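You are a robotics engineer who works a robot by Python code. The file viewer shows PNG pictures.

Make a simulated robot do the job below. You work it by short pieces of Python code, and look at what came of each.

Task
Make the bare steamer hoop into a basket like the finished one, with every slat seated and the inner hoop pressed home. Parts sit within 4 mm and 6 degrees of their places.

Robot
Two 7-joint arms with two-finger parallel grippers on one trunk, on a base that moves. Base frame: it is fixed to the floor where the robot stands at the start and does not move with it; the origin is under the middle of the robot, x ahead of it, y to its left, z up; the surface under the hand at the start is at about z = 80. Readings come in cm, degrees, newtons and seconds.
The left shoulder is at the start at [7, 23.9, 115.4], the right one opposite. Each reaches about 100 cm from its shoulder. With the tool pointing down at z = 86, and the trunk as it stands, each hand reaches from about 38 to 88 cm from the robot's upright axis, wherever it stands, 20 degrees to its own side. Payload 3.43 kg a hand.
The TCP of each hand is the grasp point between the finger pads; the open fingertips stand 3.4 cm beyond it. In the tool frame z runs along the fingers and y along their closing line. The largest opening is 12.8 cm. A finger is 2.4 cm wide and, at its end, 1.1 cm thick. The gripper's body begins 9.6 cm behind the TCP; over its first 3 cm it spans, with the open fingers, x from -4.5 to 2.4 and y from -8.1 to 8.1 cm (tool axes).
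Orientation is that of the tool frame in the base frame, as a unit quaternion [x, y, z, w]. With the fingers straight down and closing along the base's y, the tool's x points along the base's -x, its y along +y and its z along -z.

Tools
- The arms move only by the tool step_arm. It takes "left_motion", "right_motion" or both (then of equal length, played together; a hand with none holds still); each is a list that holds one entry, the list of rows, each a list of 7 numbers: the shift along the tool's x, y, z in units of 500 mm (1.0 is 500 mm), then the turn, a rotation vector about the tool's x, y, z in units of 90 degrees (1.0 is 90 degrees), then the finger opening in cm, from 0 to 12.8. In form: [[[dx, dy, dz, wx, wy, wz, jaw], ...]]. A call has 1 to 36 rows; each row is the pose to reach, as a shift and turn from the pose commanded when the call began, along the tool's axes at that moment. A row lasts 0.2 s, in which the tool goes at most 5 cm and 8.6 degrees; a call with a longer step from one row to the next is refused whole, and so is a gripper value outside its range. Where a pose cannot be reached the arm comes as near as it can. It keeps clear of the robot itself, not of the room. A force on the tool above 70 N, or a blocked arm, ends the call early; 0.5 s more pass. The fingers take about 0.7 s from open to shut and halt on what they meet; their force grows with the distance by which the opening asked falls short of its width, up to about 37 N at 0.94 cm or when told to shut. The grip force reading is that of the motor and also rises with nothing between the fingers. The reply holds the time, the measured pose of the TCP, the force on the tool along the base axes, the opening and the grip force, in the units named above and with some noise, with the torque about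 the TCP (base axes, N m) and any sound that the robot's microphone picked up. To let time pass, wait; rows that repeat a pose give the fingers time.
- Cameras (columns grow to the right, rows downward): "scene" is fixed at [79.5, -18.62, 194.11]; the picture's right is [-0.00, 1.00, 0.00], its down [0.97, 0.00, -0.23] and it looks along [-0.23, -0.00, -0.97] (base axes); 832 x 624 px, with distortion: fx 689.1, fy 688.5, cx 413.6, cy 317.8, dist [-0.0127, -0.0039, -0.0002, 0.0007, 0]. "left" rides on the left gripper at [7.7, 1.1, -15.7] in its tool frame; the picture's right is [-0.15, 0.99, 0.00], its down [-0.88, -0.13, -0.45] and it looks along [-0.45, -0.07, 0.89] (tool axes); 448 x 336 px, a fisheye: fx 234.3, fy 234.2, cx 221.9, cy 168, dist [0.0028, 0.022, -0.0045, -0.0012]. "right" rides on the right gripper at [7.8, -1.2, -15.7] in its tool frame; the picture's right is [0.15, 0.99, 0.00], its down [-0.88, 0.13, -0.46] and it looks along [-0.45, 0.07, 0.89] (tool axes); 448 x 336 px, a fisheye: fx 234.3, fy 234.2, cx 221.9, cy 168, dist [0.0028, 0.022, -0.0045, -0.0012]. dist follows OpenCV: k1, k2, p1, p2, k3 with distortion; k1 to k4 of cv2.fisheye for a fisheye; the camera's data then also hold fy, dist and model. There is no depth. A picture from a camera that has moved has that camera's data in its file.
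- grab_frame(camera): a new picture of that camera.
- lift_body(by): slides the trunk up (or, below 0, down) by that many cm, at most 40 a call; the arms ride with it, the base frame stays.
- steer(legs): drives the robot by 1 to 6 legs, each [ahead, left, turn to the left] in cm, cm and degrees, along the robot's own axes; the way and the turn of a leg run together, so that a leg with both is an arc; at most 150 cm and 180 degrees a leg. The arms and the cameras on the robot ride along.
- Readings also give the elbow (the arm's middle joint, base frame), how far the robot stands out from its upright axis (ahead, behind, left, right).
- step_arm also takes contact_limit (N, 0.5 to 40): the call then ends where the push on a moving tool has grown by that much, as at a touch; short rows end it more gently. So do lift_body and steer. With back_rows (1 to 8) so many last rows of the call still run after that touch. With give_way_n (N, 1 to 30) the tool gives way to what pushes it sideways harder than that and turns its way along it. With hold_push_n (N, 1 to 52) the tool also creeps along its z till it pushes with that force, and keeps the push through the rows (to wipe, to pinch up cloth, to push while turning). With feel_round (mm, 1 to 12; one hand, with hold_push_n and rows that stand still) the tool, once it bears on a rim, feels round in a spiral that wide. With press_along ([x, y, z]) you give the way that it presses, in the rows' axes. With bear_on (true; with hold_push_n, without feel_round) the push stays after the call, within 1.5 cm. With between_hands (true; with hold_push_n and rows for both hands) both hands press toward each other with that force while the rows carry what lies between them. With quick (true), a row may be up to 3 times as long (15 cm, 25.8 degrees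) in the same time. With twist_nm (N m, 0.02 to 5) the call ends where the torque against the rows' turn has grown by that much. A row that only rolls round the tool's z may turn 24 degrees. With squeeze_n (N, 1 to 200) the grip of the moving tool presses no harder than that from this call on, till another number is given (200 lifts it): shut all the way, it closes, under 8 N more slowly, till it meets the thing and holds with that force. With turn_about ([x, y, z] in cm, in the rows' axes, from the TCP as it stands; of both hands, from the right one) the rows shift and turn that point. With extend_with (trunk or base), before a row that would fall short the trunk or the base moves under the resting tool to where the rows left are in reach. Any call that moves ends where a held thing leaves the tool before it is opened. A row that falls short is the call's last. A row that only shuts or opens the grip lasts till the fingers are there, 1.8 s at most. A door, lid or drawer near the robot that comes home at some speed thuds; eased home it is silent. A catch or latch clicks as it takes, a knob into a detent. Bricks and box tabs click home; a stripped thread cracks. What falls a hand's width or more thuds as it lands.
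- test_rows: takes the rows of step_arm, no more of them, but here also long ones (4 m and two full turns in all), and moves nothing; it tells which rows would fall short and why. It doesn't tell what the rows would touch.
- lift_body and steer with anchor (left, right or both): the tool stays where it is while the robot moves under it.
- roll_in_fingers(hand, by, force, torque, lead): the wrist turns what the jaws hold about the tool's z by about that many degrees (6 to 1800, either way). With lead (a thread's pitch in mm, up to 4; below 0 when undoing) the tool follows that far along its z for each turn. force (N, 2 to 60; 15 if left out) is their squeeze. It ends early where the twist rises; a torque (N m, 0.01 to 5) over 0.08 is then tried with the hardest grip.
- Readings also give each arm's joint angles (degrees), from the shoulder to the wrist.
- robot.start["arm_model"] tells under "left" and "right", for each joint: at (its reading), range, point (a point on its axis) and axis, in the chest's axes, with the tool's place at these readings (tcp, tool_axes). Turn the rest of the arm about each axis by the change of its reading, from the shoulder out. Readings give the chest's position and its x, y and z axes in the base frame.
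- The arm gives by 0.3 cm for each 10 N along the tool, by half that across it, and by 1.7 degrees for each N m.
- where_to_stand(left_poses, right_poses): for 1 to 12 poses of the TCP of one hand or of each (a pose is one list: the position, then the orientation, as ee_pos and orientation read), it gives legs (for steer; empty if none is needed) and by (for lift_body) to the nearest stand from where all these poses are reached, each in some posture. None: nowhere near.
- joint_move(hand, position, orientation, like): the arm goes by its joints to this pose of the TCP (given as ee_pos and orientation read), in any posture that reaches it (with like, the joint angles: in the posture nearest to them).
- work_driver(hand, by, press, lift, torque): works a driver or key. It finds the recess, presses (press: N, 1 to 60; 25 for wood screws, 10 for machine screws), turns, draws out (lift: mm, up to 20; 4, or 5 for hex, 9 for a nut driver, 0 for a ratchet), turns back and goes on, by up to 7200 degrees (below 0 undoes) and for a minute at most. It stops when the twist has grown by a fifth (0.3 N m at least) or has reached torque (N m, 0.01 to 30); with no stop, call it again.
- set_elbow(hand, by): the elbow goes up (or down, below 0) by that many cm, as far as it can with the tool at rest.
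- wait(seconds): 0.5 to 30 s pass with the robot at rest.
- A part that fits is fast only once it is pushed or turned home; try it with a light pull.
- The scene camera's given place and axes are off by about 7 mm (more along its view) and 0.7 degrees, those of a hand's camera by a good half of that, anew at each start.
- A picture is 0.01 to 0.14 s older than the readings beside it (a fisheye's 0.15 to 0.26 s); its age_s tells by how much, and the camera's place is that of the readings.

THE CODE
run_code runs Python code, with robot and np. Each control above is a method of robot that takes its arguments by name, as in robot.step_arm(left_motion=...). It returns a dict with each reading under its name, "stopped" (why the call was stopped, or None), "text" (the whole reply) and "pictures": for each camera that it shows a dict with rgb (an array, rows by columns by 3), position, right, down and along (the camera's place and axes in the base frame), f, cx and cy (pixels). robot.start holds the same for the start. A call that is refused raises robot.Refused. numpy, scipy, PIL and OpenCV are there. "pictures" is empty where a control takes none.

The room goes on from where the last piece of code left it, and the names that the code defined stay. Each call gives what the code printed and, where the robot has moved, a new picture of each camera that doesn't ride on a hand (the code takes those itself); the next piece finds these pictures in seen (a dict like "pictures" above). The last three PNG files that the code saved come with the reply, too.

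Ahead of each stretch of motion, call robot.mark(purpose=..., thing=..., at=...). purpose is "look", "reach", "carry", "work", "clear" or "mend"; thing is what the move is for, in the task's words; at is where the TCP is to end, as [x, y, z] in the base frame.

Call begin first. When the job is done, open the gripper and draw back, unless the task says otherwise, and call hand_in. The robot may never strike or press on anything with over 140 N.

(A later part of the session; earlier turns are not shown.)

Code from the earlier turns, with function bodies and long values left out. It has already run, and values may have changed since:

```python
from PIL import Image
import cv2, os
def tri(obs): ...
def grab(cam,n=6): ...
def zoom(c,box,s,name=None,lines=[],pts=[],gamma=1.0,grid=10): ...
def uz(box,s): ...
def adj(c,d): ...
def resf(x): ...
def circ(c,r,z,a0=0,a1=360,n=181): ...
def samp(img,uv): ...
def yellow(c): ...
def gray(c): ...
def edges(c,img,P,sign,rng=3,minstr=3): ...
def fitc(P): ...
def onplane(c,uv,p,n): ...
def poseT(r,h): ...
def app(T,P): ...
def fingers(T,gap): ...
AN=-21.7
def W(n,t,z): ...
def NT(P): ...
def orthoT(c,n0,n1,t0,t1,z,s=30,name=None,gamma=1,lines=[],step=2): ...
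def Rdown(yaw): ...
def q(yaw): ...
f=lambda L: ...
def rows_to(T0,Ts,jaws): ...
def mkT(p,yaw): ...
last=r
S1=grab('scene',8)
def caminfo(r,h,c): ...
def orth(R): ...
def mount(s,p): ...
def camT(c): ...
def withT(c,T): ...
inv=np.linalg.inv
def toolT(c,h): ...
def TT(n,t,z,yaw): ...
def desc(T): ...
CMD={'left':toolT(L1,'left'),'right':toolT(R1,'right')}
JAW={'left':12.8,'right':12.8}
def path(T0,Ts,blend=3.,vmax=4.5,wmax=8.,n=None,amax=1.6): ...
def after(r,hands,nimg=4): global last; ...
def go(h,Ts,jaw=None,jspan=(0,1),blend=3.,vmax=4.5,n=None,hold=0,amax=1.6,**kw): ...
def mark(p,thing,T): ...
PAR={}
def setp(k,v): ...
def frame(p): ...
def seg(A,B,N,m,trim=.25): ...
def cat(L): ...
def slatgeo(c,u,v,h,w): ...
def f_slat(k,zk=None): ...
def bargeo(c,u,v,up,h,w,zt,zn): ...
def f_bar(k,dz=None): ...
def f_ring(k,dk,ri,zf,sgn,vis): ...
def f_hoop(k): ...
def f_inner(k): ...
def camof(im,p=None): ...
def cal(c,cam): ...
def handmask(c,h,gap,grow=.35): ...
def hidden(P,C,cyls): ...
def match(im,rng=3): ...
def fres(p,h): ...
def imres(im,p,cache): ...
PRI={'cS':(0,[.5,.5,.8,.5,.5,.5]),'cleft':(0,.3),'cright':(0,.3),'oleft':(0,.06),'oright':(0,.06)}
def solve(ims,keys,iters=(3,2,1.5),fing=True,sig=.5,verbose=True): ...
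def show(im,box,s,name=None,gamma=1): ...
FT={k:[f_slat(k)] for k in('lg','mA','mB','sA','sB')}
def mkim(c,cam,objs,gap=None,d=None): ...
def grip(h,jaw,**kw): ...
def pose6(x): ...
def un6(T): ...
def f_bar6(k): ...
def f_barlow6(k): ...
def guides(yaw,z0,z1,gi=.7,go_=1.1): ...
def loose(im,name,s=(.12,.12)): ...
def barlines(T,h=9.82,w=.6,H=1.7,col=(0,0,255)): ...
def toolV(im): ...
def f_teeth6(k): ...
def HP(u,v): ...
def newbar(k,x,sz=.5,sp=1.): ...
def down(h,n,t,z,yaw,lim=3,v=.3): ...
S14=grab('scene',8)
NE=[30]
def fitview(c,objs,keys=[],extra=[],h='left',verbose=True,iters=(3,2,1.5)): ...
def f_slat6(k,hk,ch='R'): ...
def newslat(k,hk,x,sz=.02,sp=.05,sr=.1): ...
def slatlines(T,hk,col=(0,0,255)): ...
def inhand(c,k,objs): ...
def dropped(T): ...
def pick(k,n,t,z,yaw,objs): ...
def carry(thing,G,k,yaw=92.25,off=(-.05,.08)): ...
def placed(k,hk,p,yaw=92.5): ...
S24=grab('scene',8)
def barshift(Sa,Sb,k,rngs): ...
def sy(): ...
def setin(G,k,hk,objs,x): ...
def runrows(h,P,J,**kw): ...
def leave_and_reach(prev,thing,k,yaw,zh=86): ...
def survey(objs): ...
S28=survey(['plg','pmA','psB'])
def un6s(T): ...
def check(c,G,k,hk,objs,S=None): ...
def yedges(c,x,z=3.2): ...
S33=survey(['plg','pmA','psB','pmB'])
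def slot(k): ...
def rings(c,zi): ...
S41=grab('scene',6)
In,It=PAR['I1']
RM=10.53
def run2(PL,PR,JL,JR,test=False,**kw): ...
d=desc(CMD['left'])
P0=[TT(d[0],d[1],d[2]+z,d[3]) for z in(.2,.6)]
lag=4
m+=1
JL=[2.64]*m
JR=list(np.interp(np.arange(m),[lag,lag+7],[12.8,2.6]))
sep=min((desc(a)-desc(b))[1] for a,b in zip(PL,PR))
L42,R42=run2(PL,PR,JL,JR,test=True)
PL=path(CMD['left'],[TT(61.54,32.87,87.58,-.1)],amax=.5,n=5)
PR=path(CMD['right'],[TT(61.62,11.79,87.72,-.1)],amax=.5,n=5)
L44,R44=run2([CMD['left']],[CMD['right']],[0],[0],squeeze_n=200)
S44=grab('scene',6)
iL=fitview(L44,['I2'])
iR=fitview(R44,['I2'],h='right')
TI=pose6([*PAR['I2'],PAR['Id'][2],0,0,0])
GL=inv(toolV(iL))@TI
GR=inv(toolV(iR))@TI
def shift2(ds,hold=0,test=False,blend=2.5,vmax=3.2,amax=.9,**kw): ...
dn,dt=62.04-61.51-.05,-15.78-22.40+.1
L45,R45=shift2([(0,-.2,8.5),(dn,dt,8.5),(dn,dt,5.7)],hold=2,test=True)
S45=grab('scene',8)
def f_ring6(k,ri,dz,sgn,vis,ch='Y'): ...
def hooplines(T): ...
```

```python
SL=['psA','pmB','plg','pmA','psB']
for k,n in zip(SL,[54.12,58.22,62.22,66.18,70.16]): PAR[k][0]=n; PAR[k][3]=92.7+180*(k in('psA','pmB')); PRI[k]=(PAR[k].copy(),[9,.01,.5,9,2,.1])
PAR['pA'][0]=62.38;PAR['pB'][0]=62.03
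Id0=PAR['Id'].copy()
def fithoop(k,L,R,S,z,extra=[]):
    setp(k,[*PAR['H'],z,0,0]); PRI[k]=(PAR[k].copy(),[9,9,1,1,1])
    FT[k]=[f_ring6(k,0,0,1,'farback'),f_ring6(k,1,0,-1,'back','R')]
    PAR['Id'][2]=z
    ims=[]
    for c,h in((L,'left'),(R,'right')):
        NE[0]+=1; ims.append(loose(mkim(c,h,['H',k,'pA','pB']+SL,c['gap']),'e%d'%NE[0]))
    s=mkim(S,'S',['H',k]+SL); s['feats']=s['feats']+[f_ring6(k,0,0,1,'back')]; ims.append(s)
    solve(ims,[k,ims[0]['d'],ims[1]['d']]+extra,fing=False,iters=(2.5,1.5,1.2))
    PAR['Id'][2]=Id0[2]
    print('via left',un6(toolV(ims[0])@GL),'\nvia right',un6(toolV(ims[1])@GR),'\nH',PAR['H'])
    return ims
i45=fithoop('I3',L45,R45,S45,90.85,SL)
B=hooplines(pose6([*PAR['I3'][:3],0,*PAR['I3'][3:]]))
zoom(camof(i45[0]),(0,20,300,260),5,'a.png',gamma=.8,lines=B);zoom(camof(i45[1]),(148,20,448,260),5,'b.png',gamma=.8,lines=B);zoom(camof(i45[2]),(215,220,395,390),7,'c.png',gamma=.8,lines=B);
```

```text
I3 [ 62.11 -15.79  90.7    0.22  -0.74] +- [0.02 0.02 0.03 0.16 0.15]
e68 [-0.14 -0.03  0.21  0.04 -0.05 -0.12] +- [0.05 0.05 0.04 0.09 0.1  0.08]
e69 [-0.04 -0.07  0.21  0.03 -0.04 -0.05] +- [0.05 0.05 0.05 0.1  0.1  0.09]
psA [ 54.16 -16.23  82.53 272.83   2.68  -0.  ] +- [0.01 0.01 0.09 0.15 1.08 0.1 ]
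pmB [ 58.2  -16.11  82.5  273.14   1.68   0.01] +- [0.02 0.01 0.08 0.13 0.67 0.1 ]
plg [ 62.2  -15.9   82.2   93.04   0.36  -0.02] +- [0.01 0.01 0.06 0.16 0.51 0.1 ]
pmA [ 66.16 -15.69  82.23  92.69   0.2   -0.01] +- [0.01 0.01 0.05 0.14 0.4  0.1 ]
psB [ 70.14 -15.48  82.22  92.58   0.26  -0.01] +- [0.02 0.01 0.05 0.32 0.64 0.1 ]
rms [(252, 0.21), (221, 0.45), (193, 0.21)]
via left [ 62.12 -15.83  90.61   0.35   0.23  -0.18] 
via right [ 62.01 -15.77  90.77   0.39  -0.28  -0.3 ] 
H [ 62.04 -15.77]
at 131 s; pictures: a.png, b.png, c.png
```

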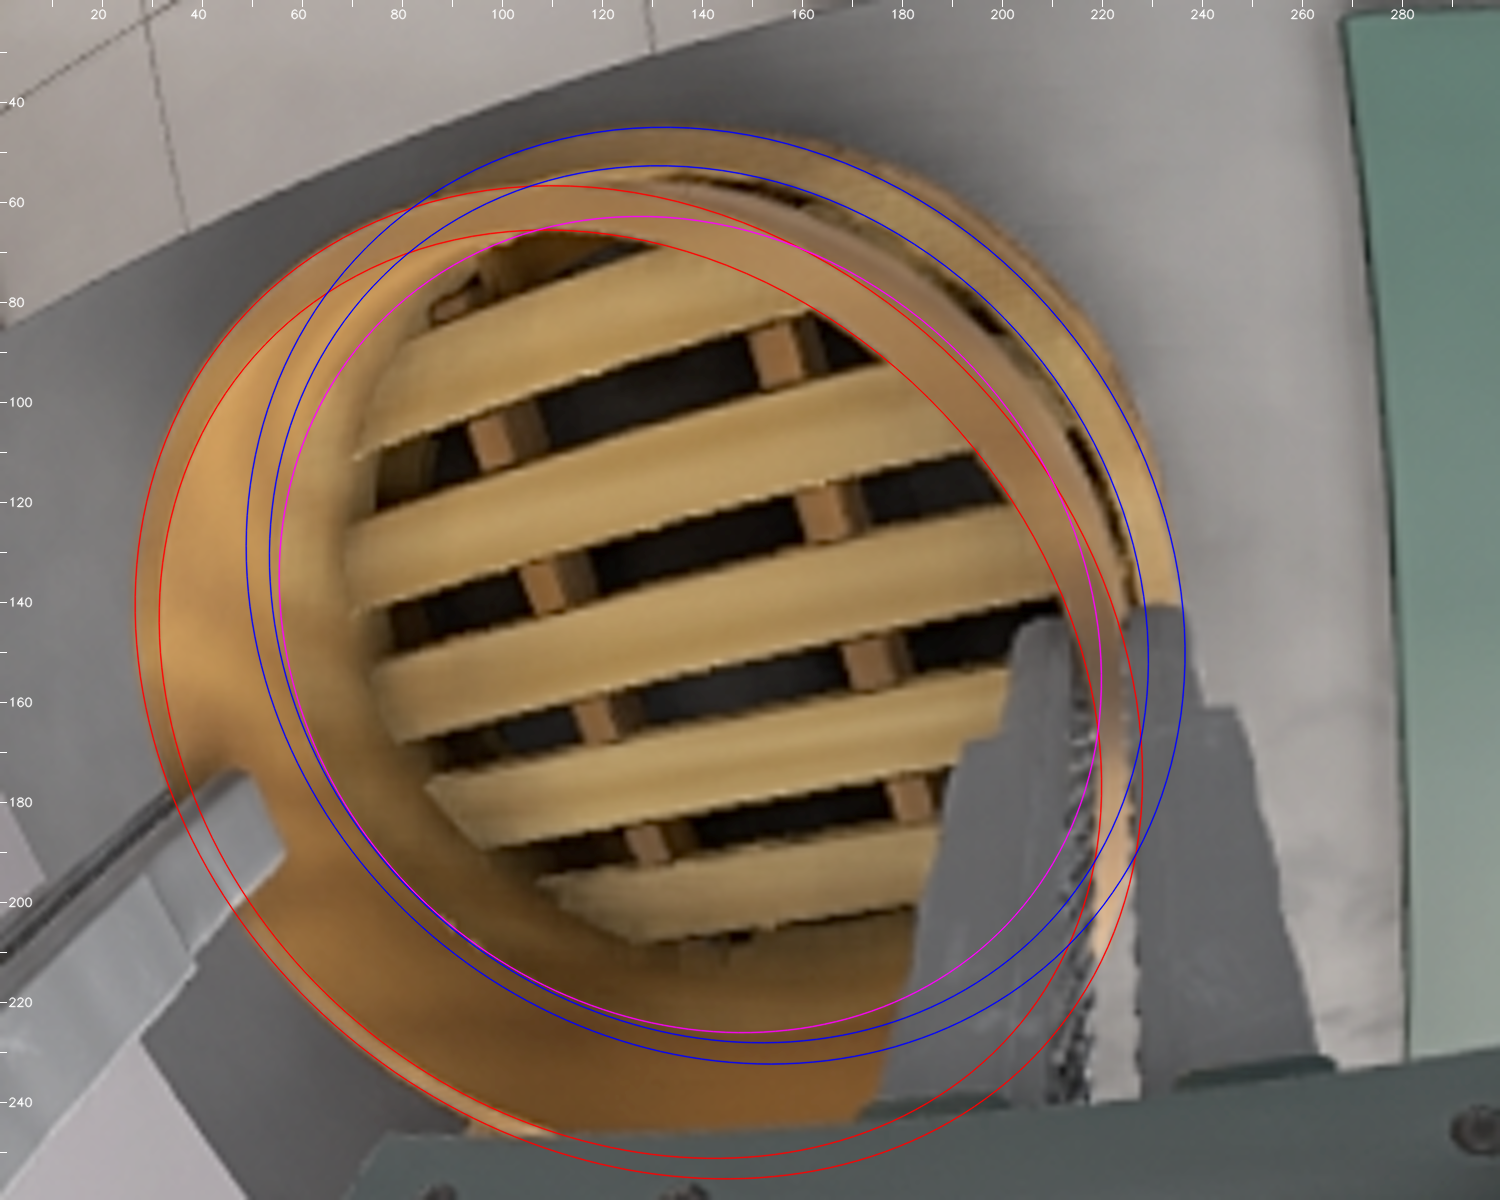

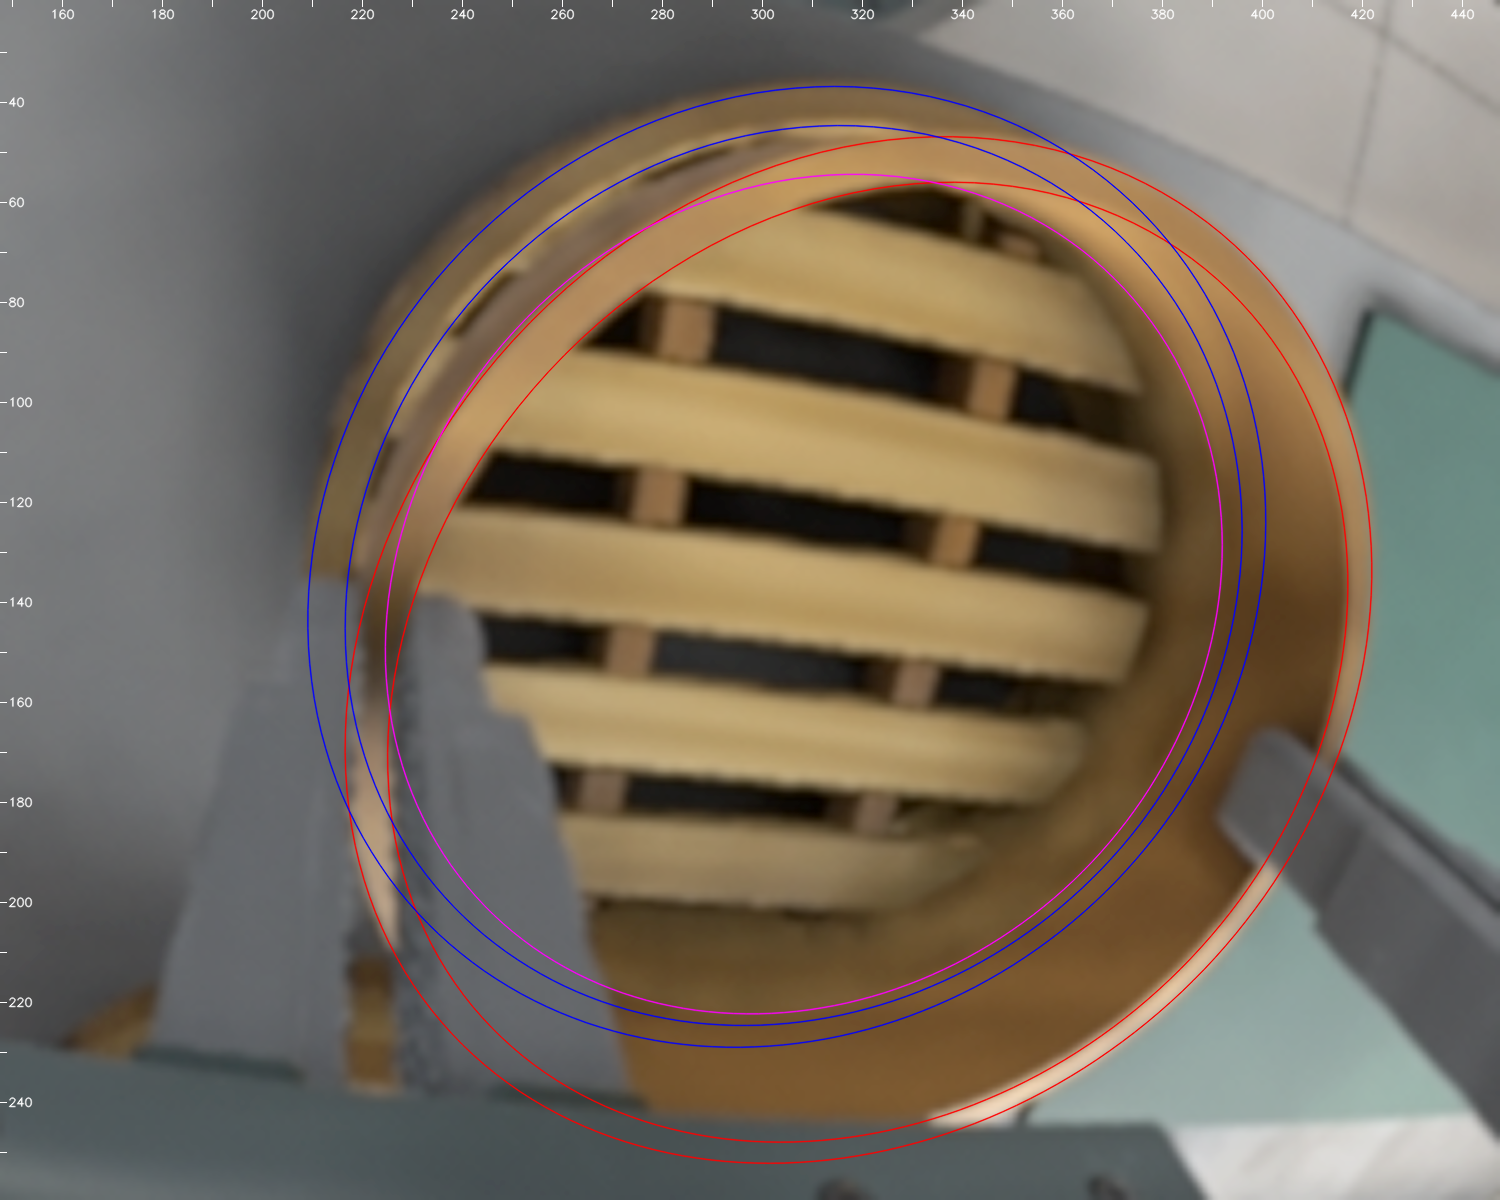

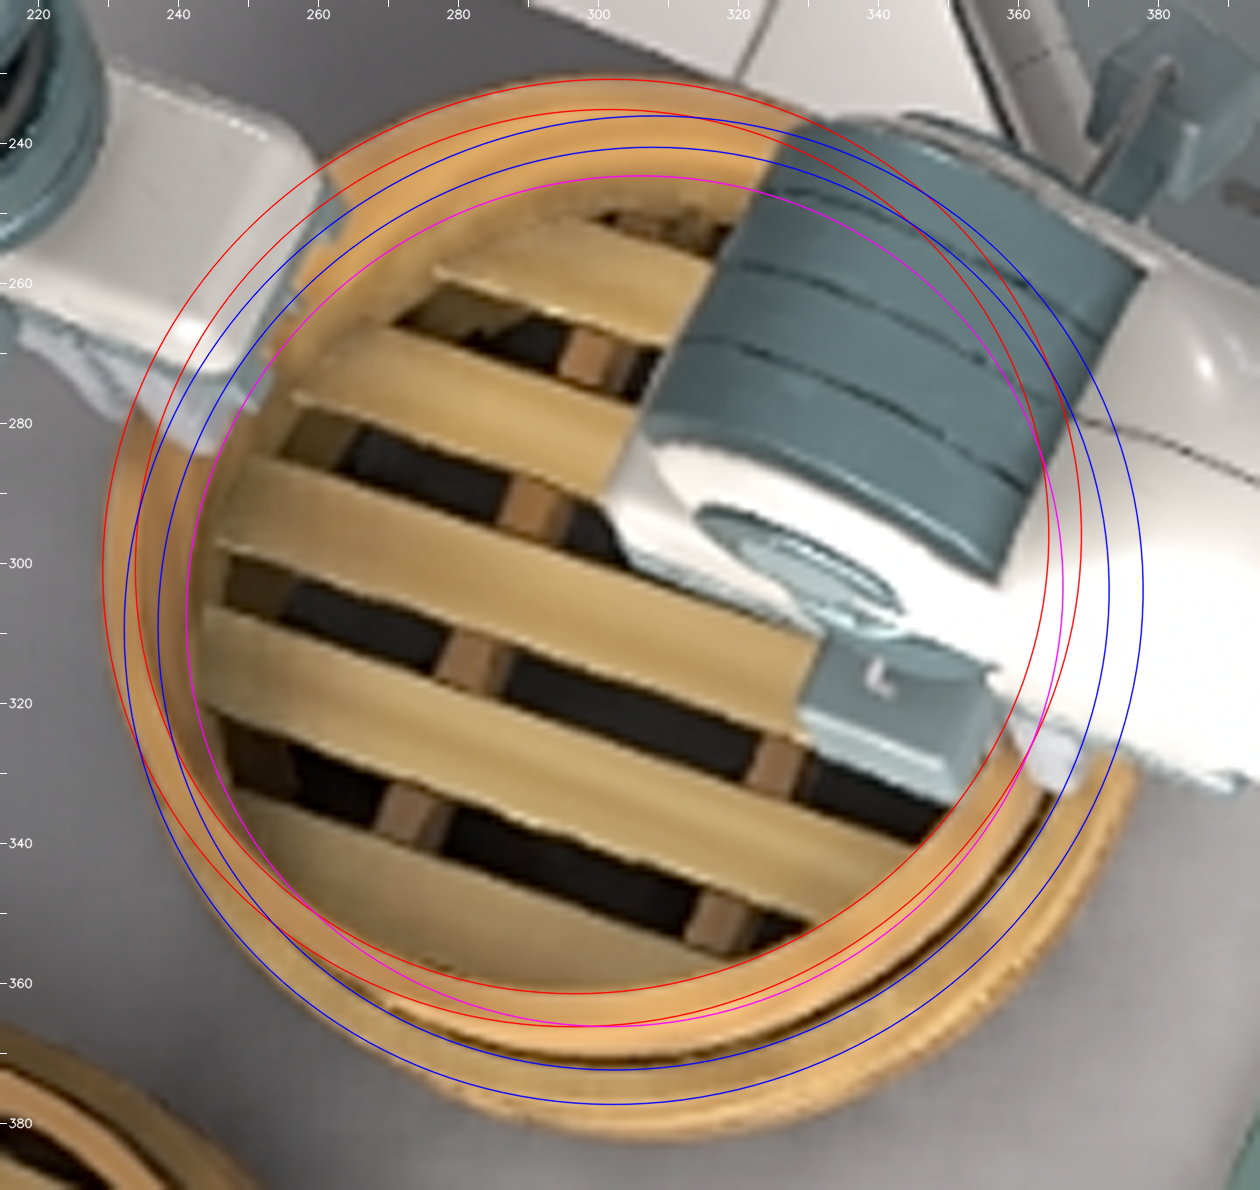

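```python
for k in SL: PAR[k][[2,4,5]]=[82.3,0,0]; PRI[k]=(PAR[k].copy(),[9,.01,.03,9,.05,.1])
B=sum([slatlines(pose6(PAR[k]),'h'+k[1]) for k in SL],[])
Image.fromarray(np.hstack([orthoT(camof(im),50,74,-28,-4,82.3,34,gamma=.7,lines=B) for im in i45[:2]])).save('a.png')
Image.fromarray(np.vstack([orthoT(camof(im),51,64,-28,-4,82.3,55,gamma=.8) for im in i45[:2]])).save('b.png')
orthoT(camof(i45[2]),50,74,-28,-4,82.3,45,'c.png',gamma=.7,lines=B);
```

```text
at 131 s; pictures: a.png, b.png, c.png
```

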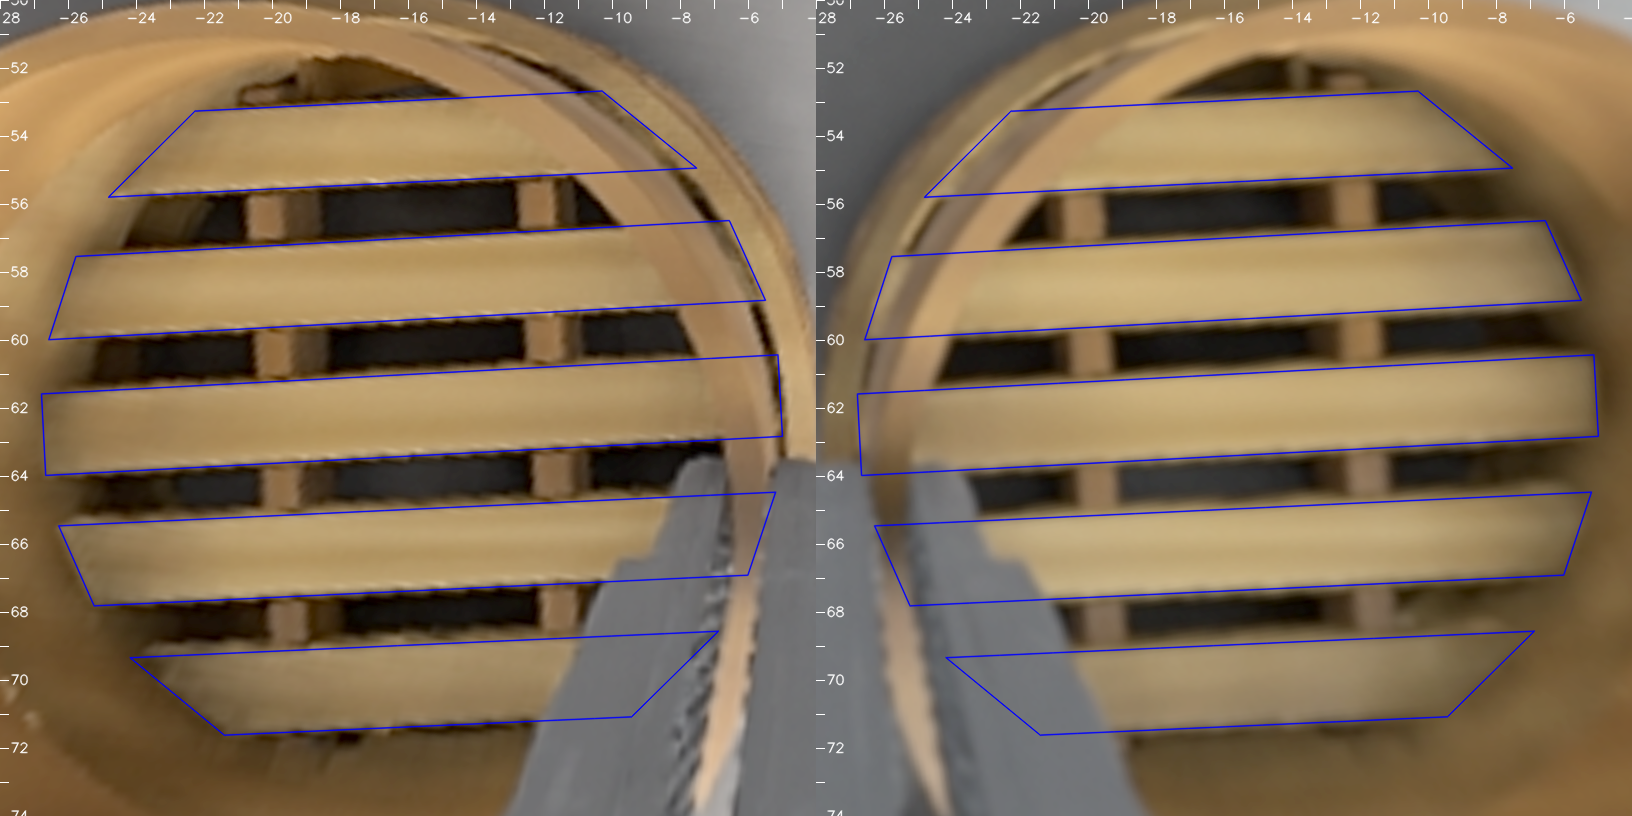

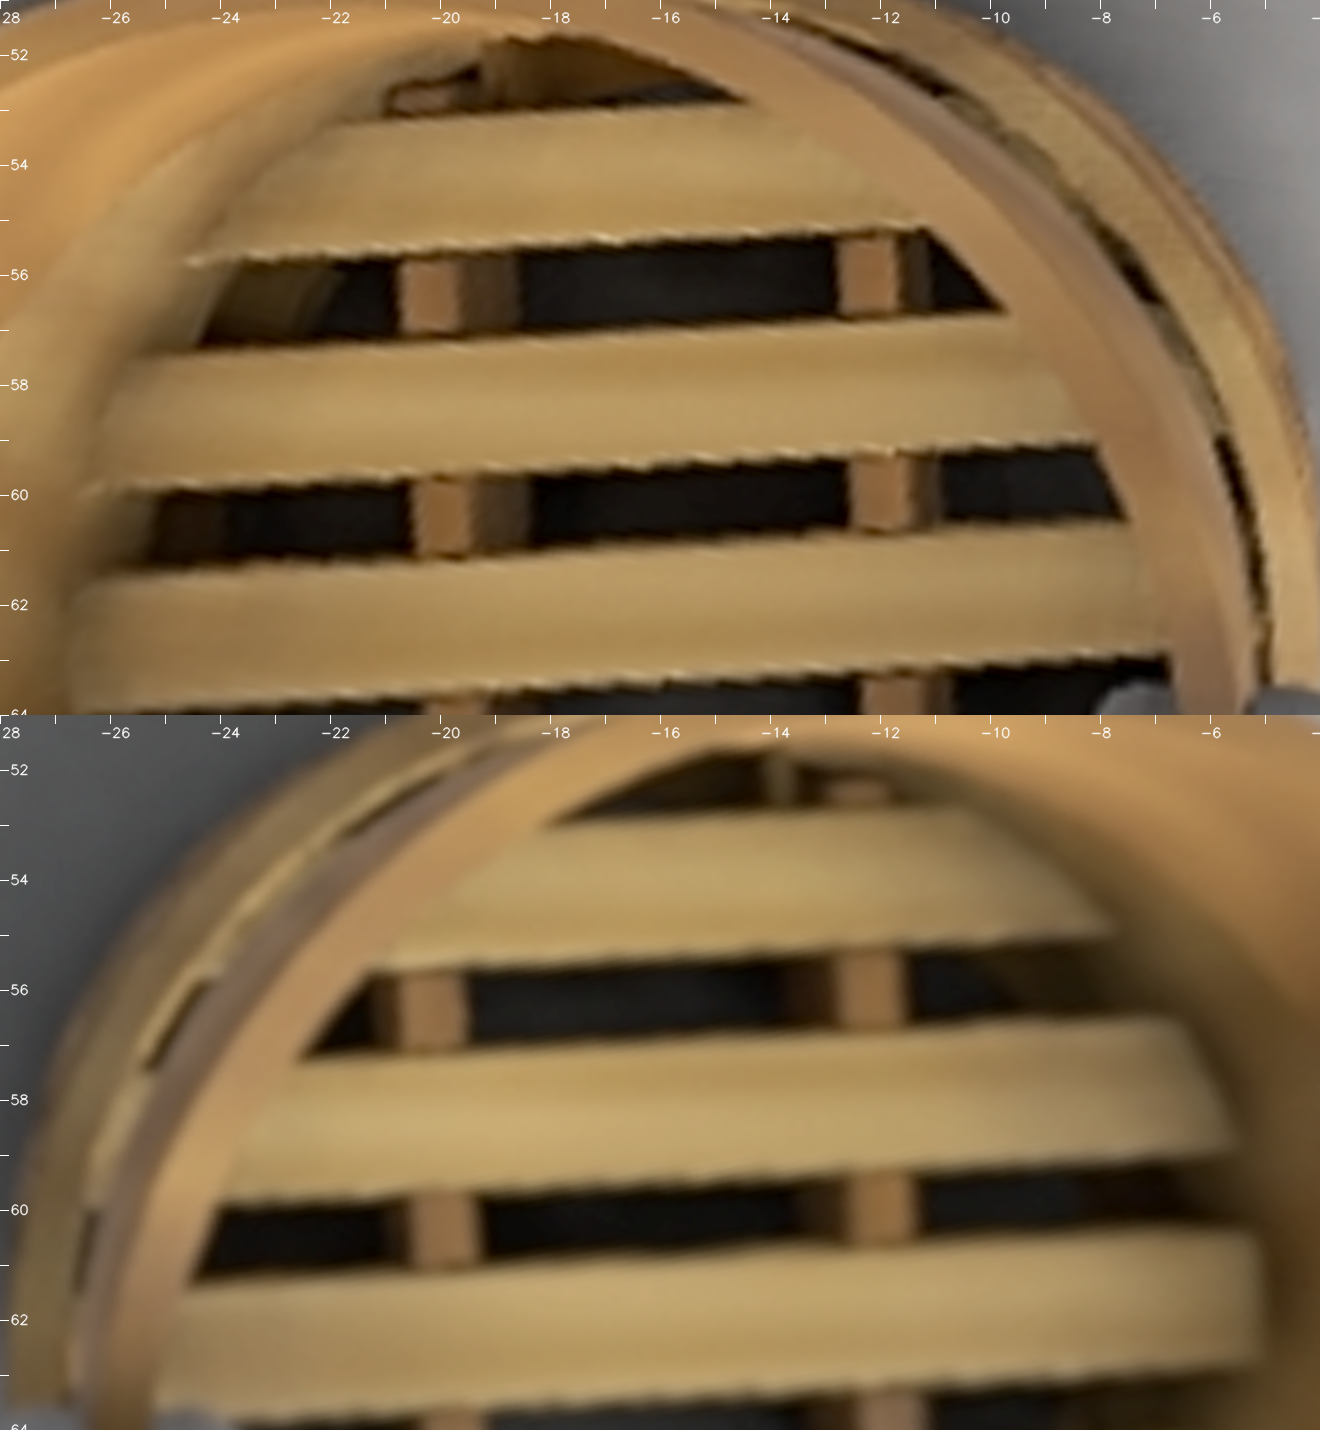

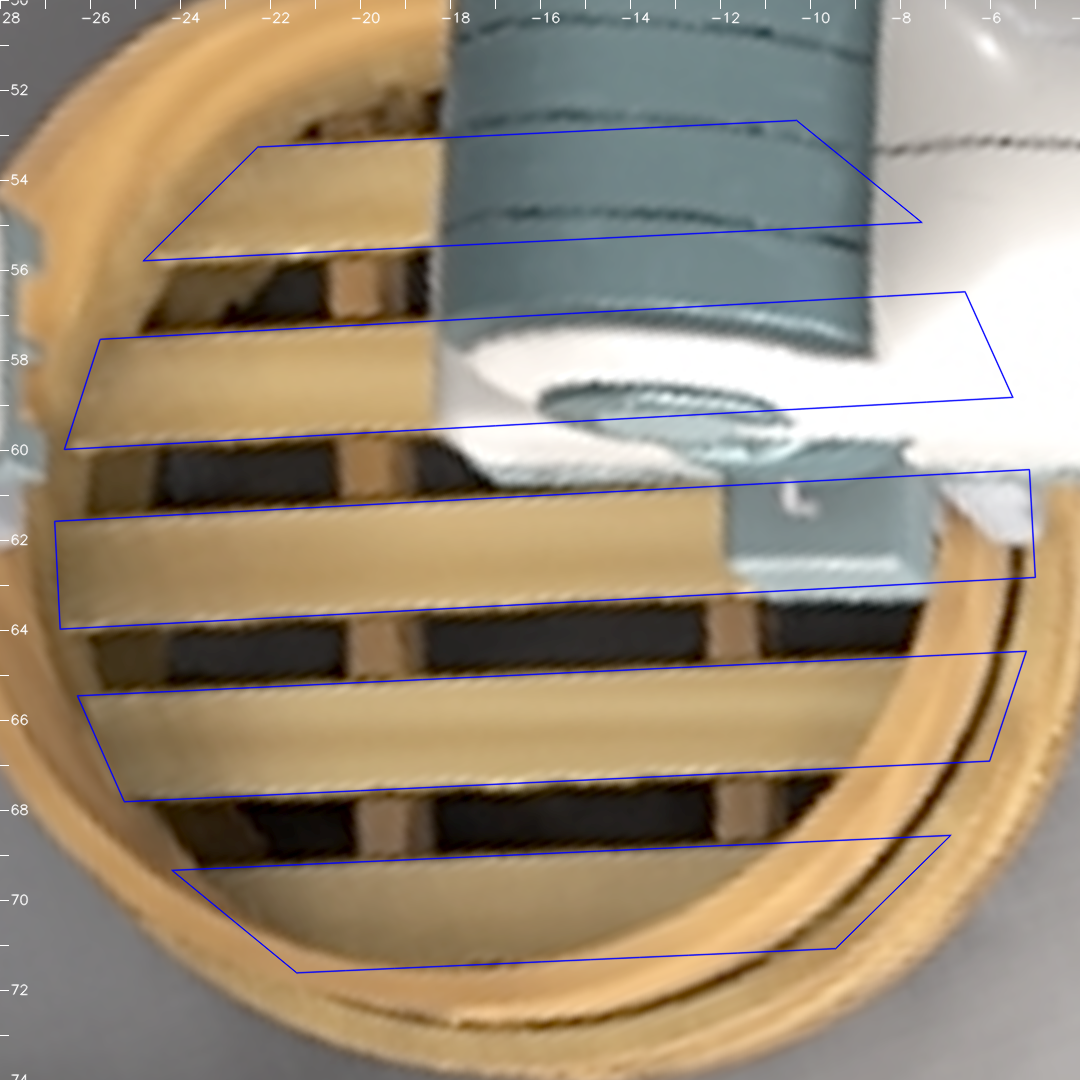

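```python
def lower2(dz,m,dl=0,dxy=(0,0),hold=0,**kw):
    s=list(np.arange(1,m+1)/m)+[1.]*hold
    f=lambda a,sg:pose6([dxy[0]*min(1,a*m),dxy[1]*min(1,a*m),dz*a+sg*dl*min(1,a*m/2),-AN,0,0])
    C={h:CMD[h].copy() for h in CMD}
    L,R=run2([f(a,1)@C['left'] for a in s],[f(a,-1)@C['right'] for a in s],[JAW['left']]*len(s),[JAW['right']]*len(s),**kw)
    if last['stopped']:
        for h,c in(('left',L),('right',R)): CMD[h][2,3]=(toolT(c,h)[2,3]+last[h+'_ee_pos'][2])/2
    return L,R
L46,R46=lower2(-3.6,10,dl=.06,dxy=(-.03,.04),contact_limit=6)
S46=grab('scene',8)
z=(desc(toolT(L46,'left'))[2]+desc(toolT(R46,'right'))[2])/2-2.51
i46=fithoop('I4',L46,R46,S46,z)
Image.fromarray(np.hstack([zoom(L46,(0,20,270,260),3.3,gamma=.8),zoom(R46,(178,20,448,260),3.3,gamma=.8)])).save('a.png')
```

```text
left cmd  [61.99 -5.17 89.74 -0.1  -0.   -0.  ]
     read [61.99 -5.12 89.81  0.14  0.04 -0.23]
     cam  [61.98 -5.17 89.76  0.01  0.03  0.04]
     F [ 1.69  0.89 -1.3 ] M [0.07 0.07 0.14] gap 0.72 grip 37.4 q [82.9, 17.4, -84.6, 110.0, -95.4, 95.4, -87.7]
right cmd  [ 62.07 -26.25  89.76  -0.1   -0.    -0.  ]
     read [ 62.   -26.2   89.82   0.27  -0.    -0.  ]
     cam  [ 61.98 -26.22  89.77   0.09  -0.18  -0.02]
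     F [-1.36 -1.72 -0.5 ] M [ 0.01 -0.01  0.25] gap 0.73 grip 37.3 q [89.2, 46.3, -92.0, 121.3, -92.2, 87.9, -105.4]
t 133.0 stopped: None ["left joints allow a turn about the tool's z of: [80.0, -260.0]", "right joints allow a turn about the tool's z of: [270.0, -60.0]"]
I4 [ 62.05 -15.79  87.28   0.14  -0.57] +- [0.02 0.02 0.02 0.17 0.14]
e70 [-0.12 -0.09 -0.11  0.05 -0.01 -0.09] +- [0.05 0.05 0.03 0.09 0.1  0.06]
e71 [-0.08 -0.01 -0.02 -0.03 -0.02 -0.1 ] +- [0.04 0.05 0.03 0.1  0.1  0.07]
rms [(257, 0.31), (222, 0.54), (199, 0.48)]
via left [ 62.   -15.81  87.32   0.36   0.12   0.09] 
via right [ 61.95 -15.78  87.26   0.44  -0.35   0.15] 
H [ 62.04 -15.77]
at 133 s; pictures: scene, a.png
```

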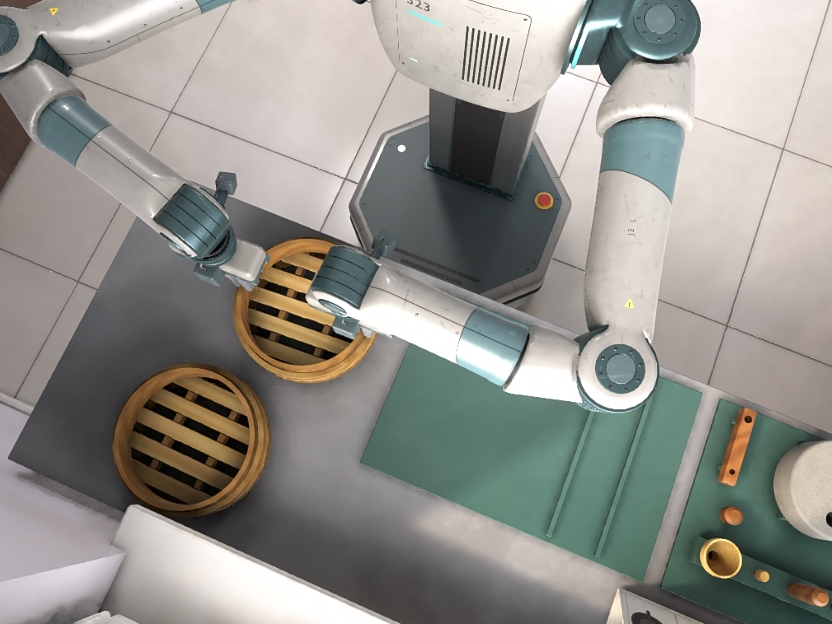

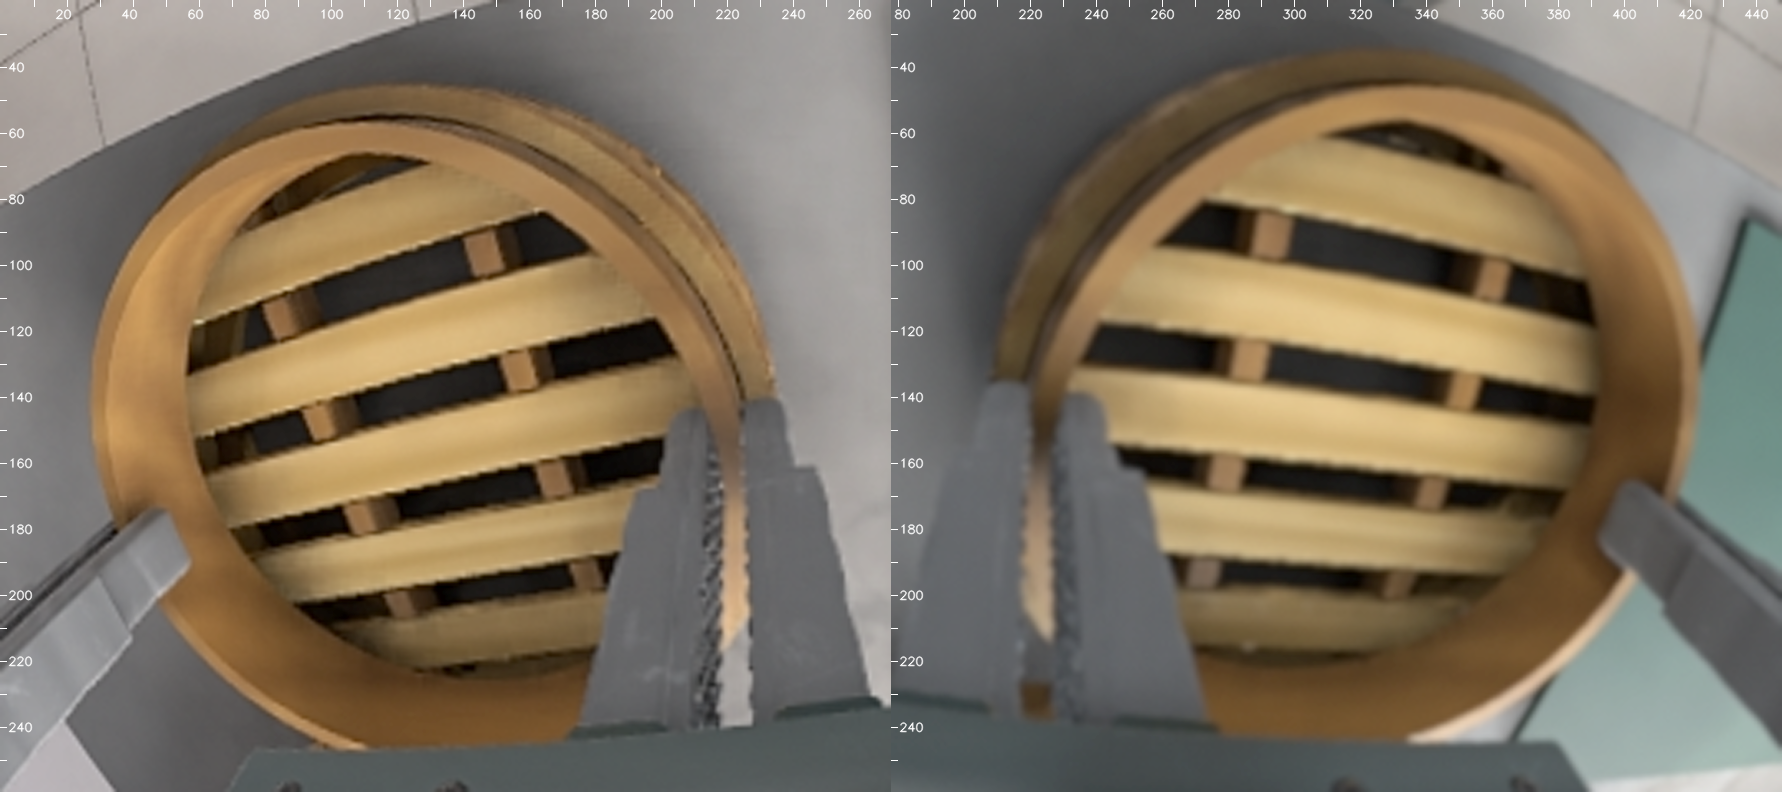

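```python
mark('work','inner hoop',TT(61.99,-5.17,89.5,0))
L47,R47=lower2(-.95,5,hold=2)
S47=grab('scene',8)
z=(desc(toolT(L47,'left'))[2]+desc(toolT(R47,'right'))[2])/2-2.51
i47=fithoop('I5',L47,R47,S47,z)
print(last['text'])
Image.fromarray(np.hstack([zoom(L47,(0,20,270,260),3.3,gamma=.8),zoom(R47,(178,20,448,260),3.3,gamma=.8)])).save('a.png')
```

```text
left cmd  [61.99 -5.17 88.79 -0.1  -0.   -0.  ]
     read [61.98 -5.07 89.57  0.02 -0.09 -0.13]
     cam  [61.91 -5.15 89.62  0.1  -0.1   0.01]
     F [ 3.44  2.98 18.5 ] M [0.1  0.2  0.12] gap 0.72 grip 37.1 q [82.6, 17.4, -84.6, 109.6, -95.7, 95.2, -88.1]
right cmd  [ 62.07 -26.25  88.81  -0.1   -0.    -0.  ]
     read [ 62.02 -26.15  89.67   0.14  -0.16   0.2 ]
     cam  [ 61.94 -26.2   89.7    0.01  -0.22   0.07]
     F [ 0.51 -5.07 19.3 ] M [-0.11  0.13  0.18] gap 0.74 grip 37.0 q [88.8, 46.1, -92.1, 120.9, -92.6, 88.0, -105.5]
t 134.5 stopped: None ["left joints allow a turn about the tool's z of: [80.0, -260.0]", "right joints allow a turn about the tool's z of: [280.0, -60.0]", 'heard: snap']
I5 [ 62.03 -15.84  87.02   0.27  -0.22] +- [0.01 0.02 0.02 0.17 0.14]
e72 [-0.19 -0.12  0.05  0.07 -0.05 -0.1 ] +- [0.05 0.04 0.03 0.09 0.1  0.06]
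e73 [-0.14 -0.05  0.13  0.   -0.06 -0.14] +- [0.04 0.05 0.03 0.1  0.1  0.07]
rms [(259, 0.28), (213, 0.5), (198, 0.33)]
via left [ 61.99 -15.87  87.03   0.44   0.01   0.09] 
via right [ 61.96 -15.84  87.     0.38  -0.37  -0.  ] 
H [ 62.04 -15.77]
time_s: 134.5
left_ee_pos: [55.71, -27.63, 89.57]
left_orientation: [0.188, 0.982, 0.001, 0.001]
left_wrist_force: [4.3, 1.5, 18.5]
left_mean force: [3.98, 1.52, 18.8]
left_moment: [0.17, 0.15, 0.12]
left_finger_gap: 0.72
left_grasp_force: 37.1
left_joint angles: [82.6, 17.4, -84.6, 109.6, -95.7, 95.2, -88.1]
left_elbow: [65.95, 4.6, 110.49]
right_ee_pos: [47.96, -47.23, 89.67]
right_orientation: [0.187, 0.982, -0.002, 0.001]
right_wrist_force: [-1.4, -4.9, 19.3]
right_mean force: [-1.38, -4.79, 18.48]
right_moment: [-0.05, 0.16, 0.18]
right_finger_gap: 0.74
right_grasp_force: 37.0
right_joint angles: [88.8, 46.1, -92.1, 120.9, -92.6, 88.0, -105.5]
right_elbow: [24.98, -72.0, 114.8]
left joints allow a turn about the tool's z of: [80.0, -260.0]
right joints allow a turn about the tool's z of: [280.0, -60.0]
trunk travel left (down, up): [-63.6, 30.4]
robot x, y, heading: [8.11, -8.83, -22.0]
stands out: [57.5, 29.9, 39.8, 59.7]
chest position: [8.47, -8.67, 115.65]
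chest axes: [[0.9273, -0.3742, -0.0018], [0.3742, 0.9273, 0.0006], [0.0015, -0.0012, 1.0]]
heard: snap
at 135 s; pictures: scene, a.png
```

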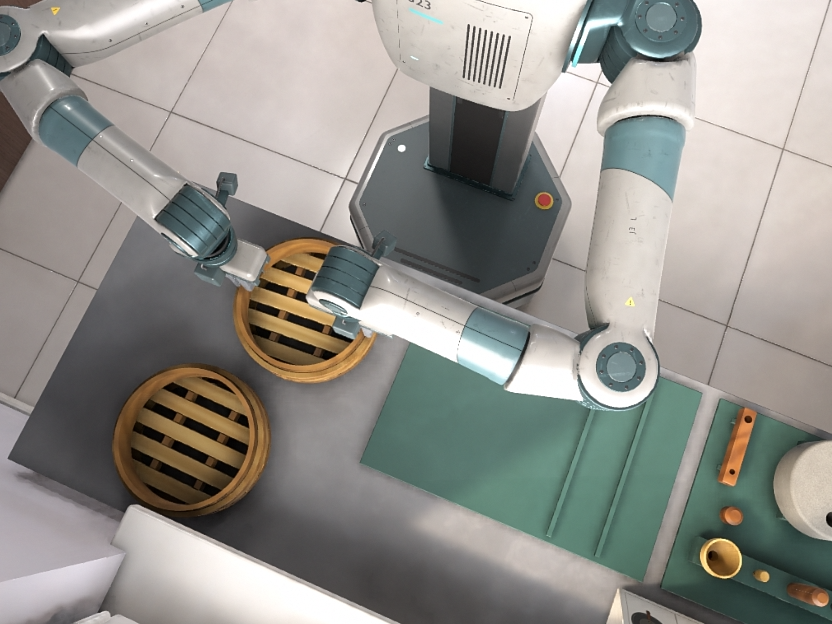

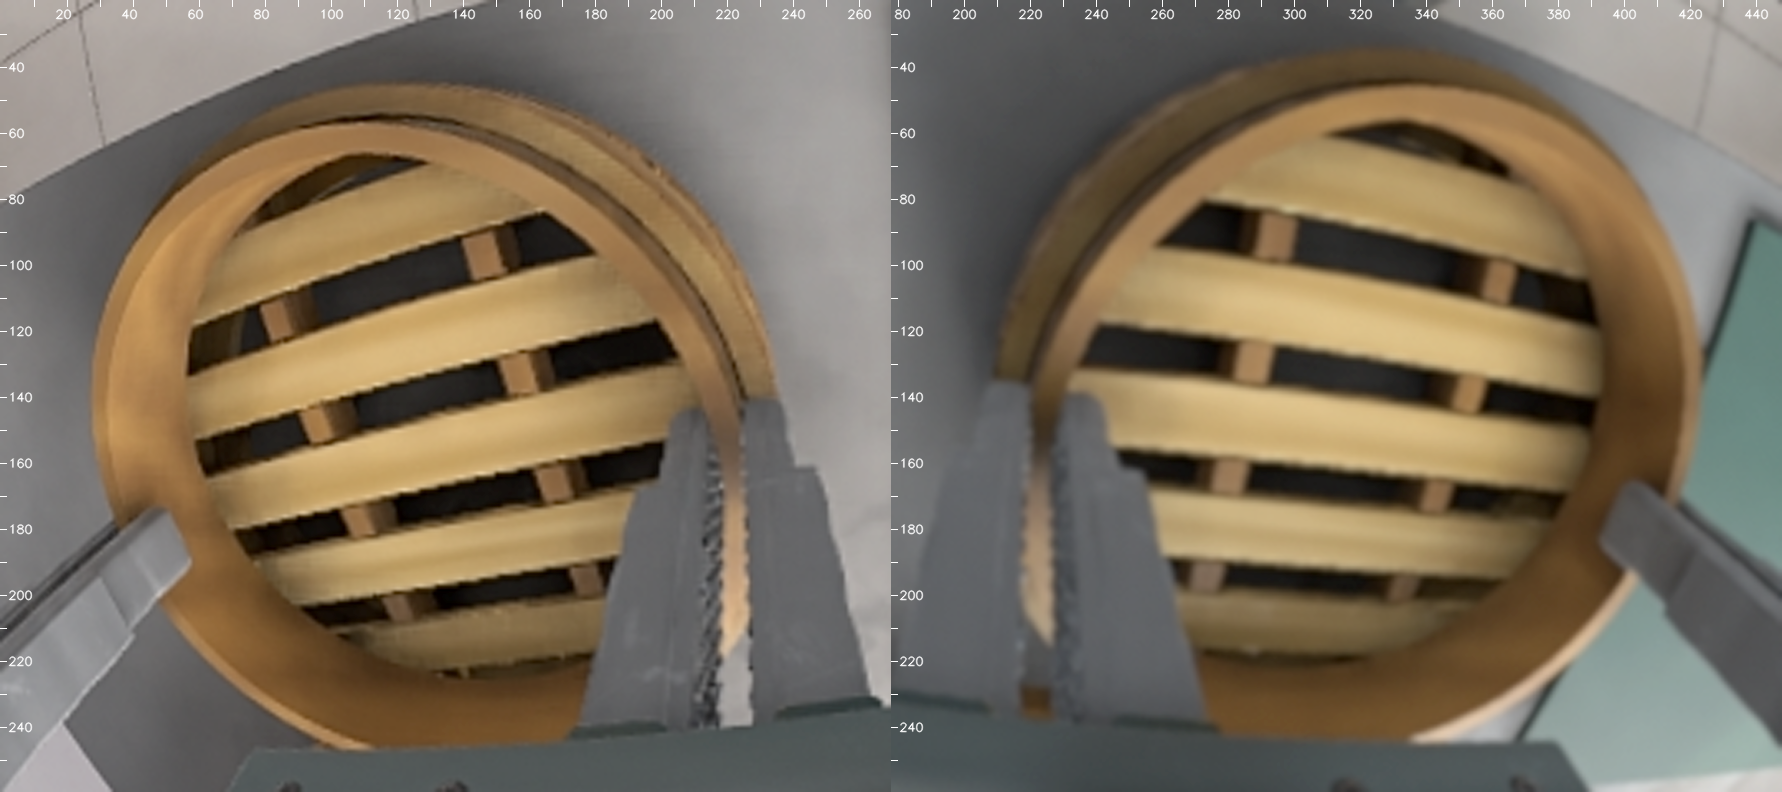

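```python
mark('work','inner hoop',TT(61.99,-5.17,90.0,0))
L48,R48=lower2(1.25,5,hold=3)
S48=grab('scene',8)
print(last['left_mean force'],last['right_mean force'])
for a,b,box in((L47,L48,(slice(90,190),slice(80,180))),(R47,R48,(slice(90,190),slice(270,370))),(L47,L46,(slice(90,190),slice(80,180))),(L47,L48,(slice(10,130),slice(250,330)))):
    print(np.round(cv2.phaseCorrelate(gray(a)[box],gray(b)[box])[0],2))
Image.fromarray(np.hstack([zoom(L47,(0,20,300,260),3,gamma=.8),zoom(L48,(0,20,300,260),3,gamma=.8)])).save('a.png')
Image.fromarray(np.hstack([(np.abs(a['rgb'].astype(int)-b['rgb'])*4).clip(0,255).astype(np.uint8) for a,b in((L47,L48),(R47,R48))])).resize((1792,672)).save('b.png')
```

```text
left cmd  [61.99 -5.17 90.04 -0.1  -0.   -0.  ]
     read [61.97 -5.15 90.   -0.09  0.11  0.02]
     cam  [61.94 -5.07 90.03 -0.07  0.03  0.05]
     F [ 1.04  1.17 -3.3 ] M [0.06 0.07 0.03] gap 0.72 grip 36.7 q [83.1, 17.5, -84.4, 110.2, -95.2, 95.5, -87.8]
right cmd  [ 62.07 -26.25  90.06  -0.1   -0.    -0.  ]
     read [ 61.89 -26.3   90.02   0.02  -0.    -0.  ]
     cam  [ 61.95 -26.15  90.09  -0.14  -0.18  -0.  ]
     F [-0.18  0.46 -3.7 ] M [-0.05  0.    0.06] gap 0.73 grip 37.2 q [89.2, 46.3, -91.7, 121.5, -92.1, 88.3, -105.0]
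t 136.2 stopped: None ["left joints allow a turn about the tool's z of: [80.0, -260.0]", "right joints allow a turn about the tool's z of: [270.0, -60.0]"]
[0.55, -0.08, -2.02] [-0.27, 0.2, -3.26]
[-0.08 -0.07]
[-0.16  0.12]
[ 0.28 -0.51]
[-0.98 -0.07]
at 136 s; pictures: scene, a.png, b.png
```

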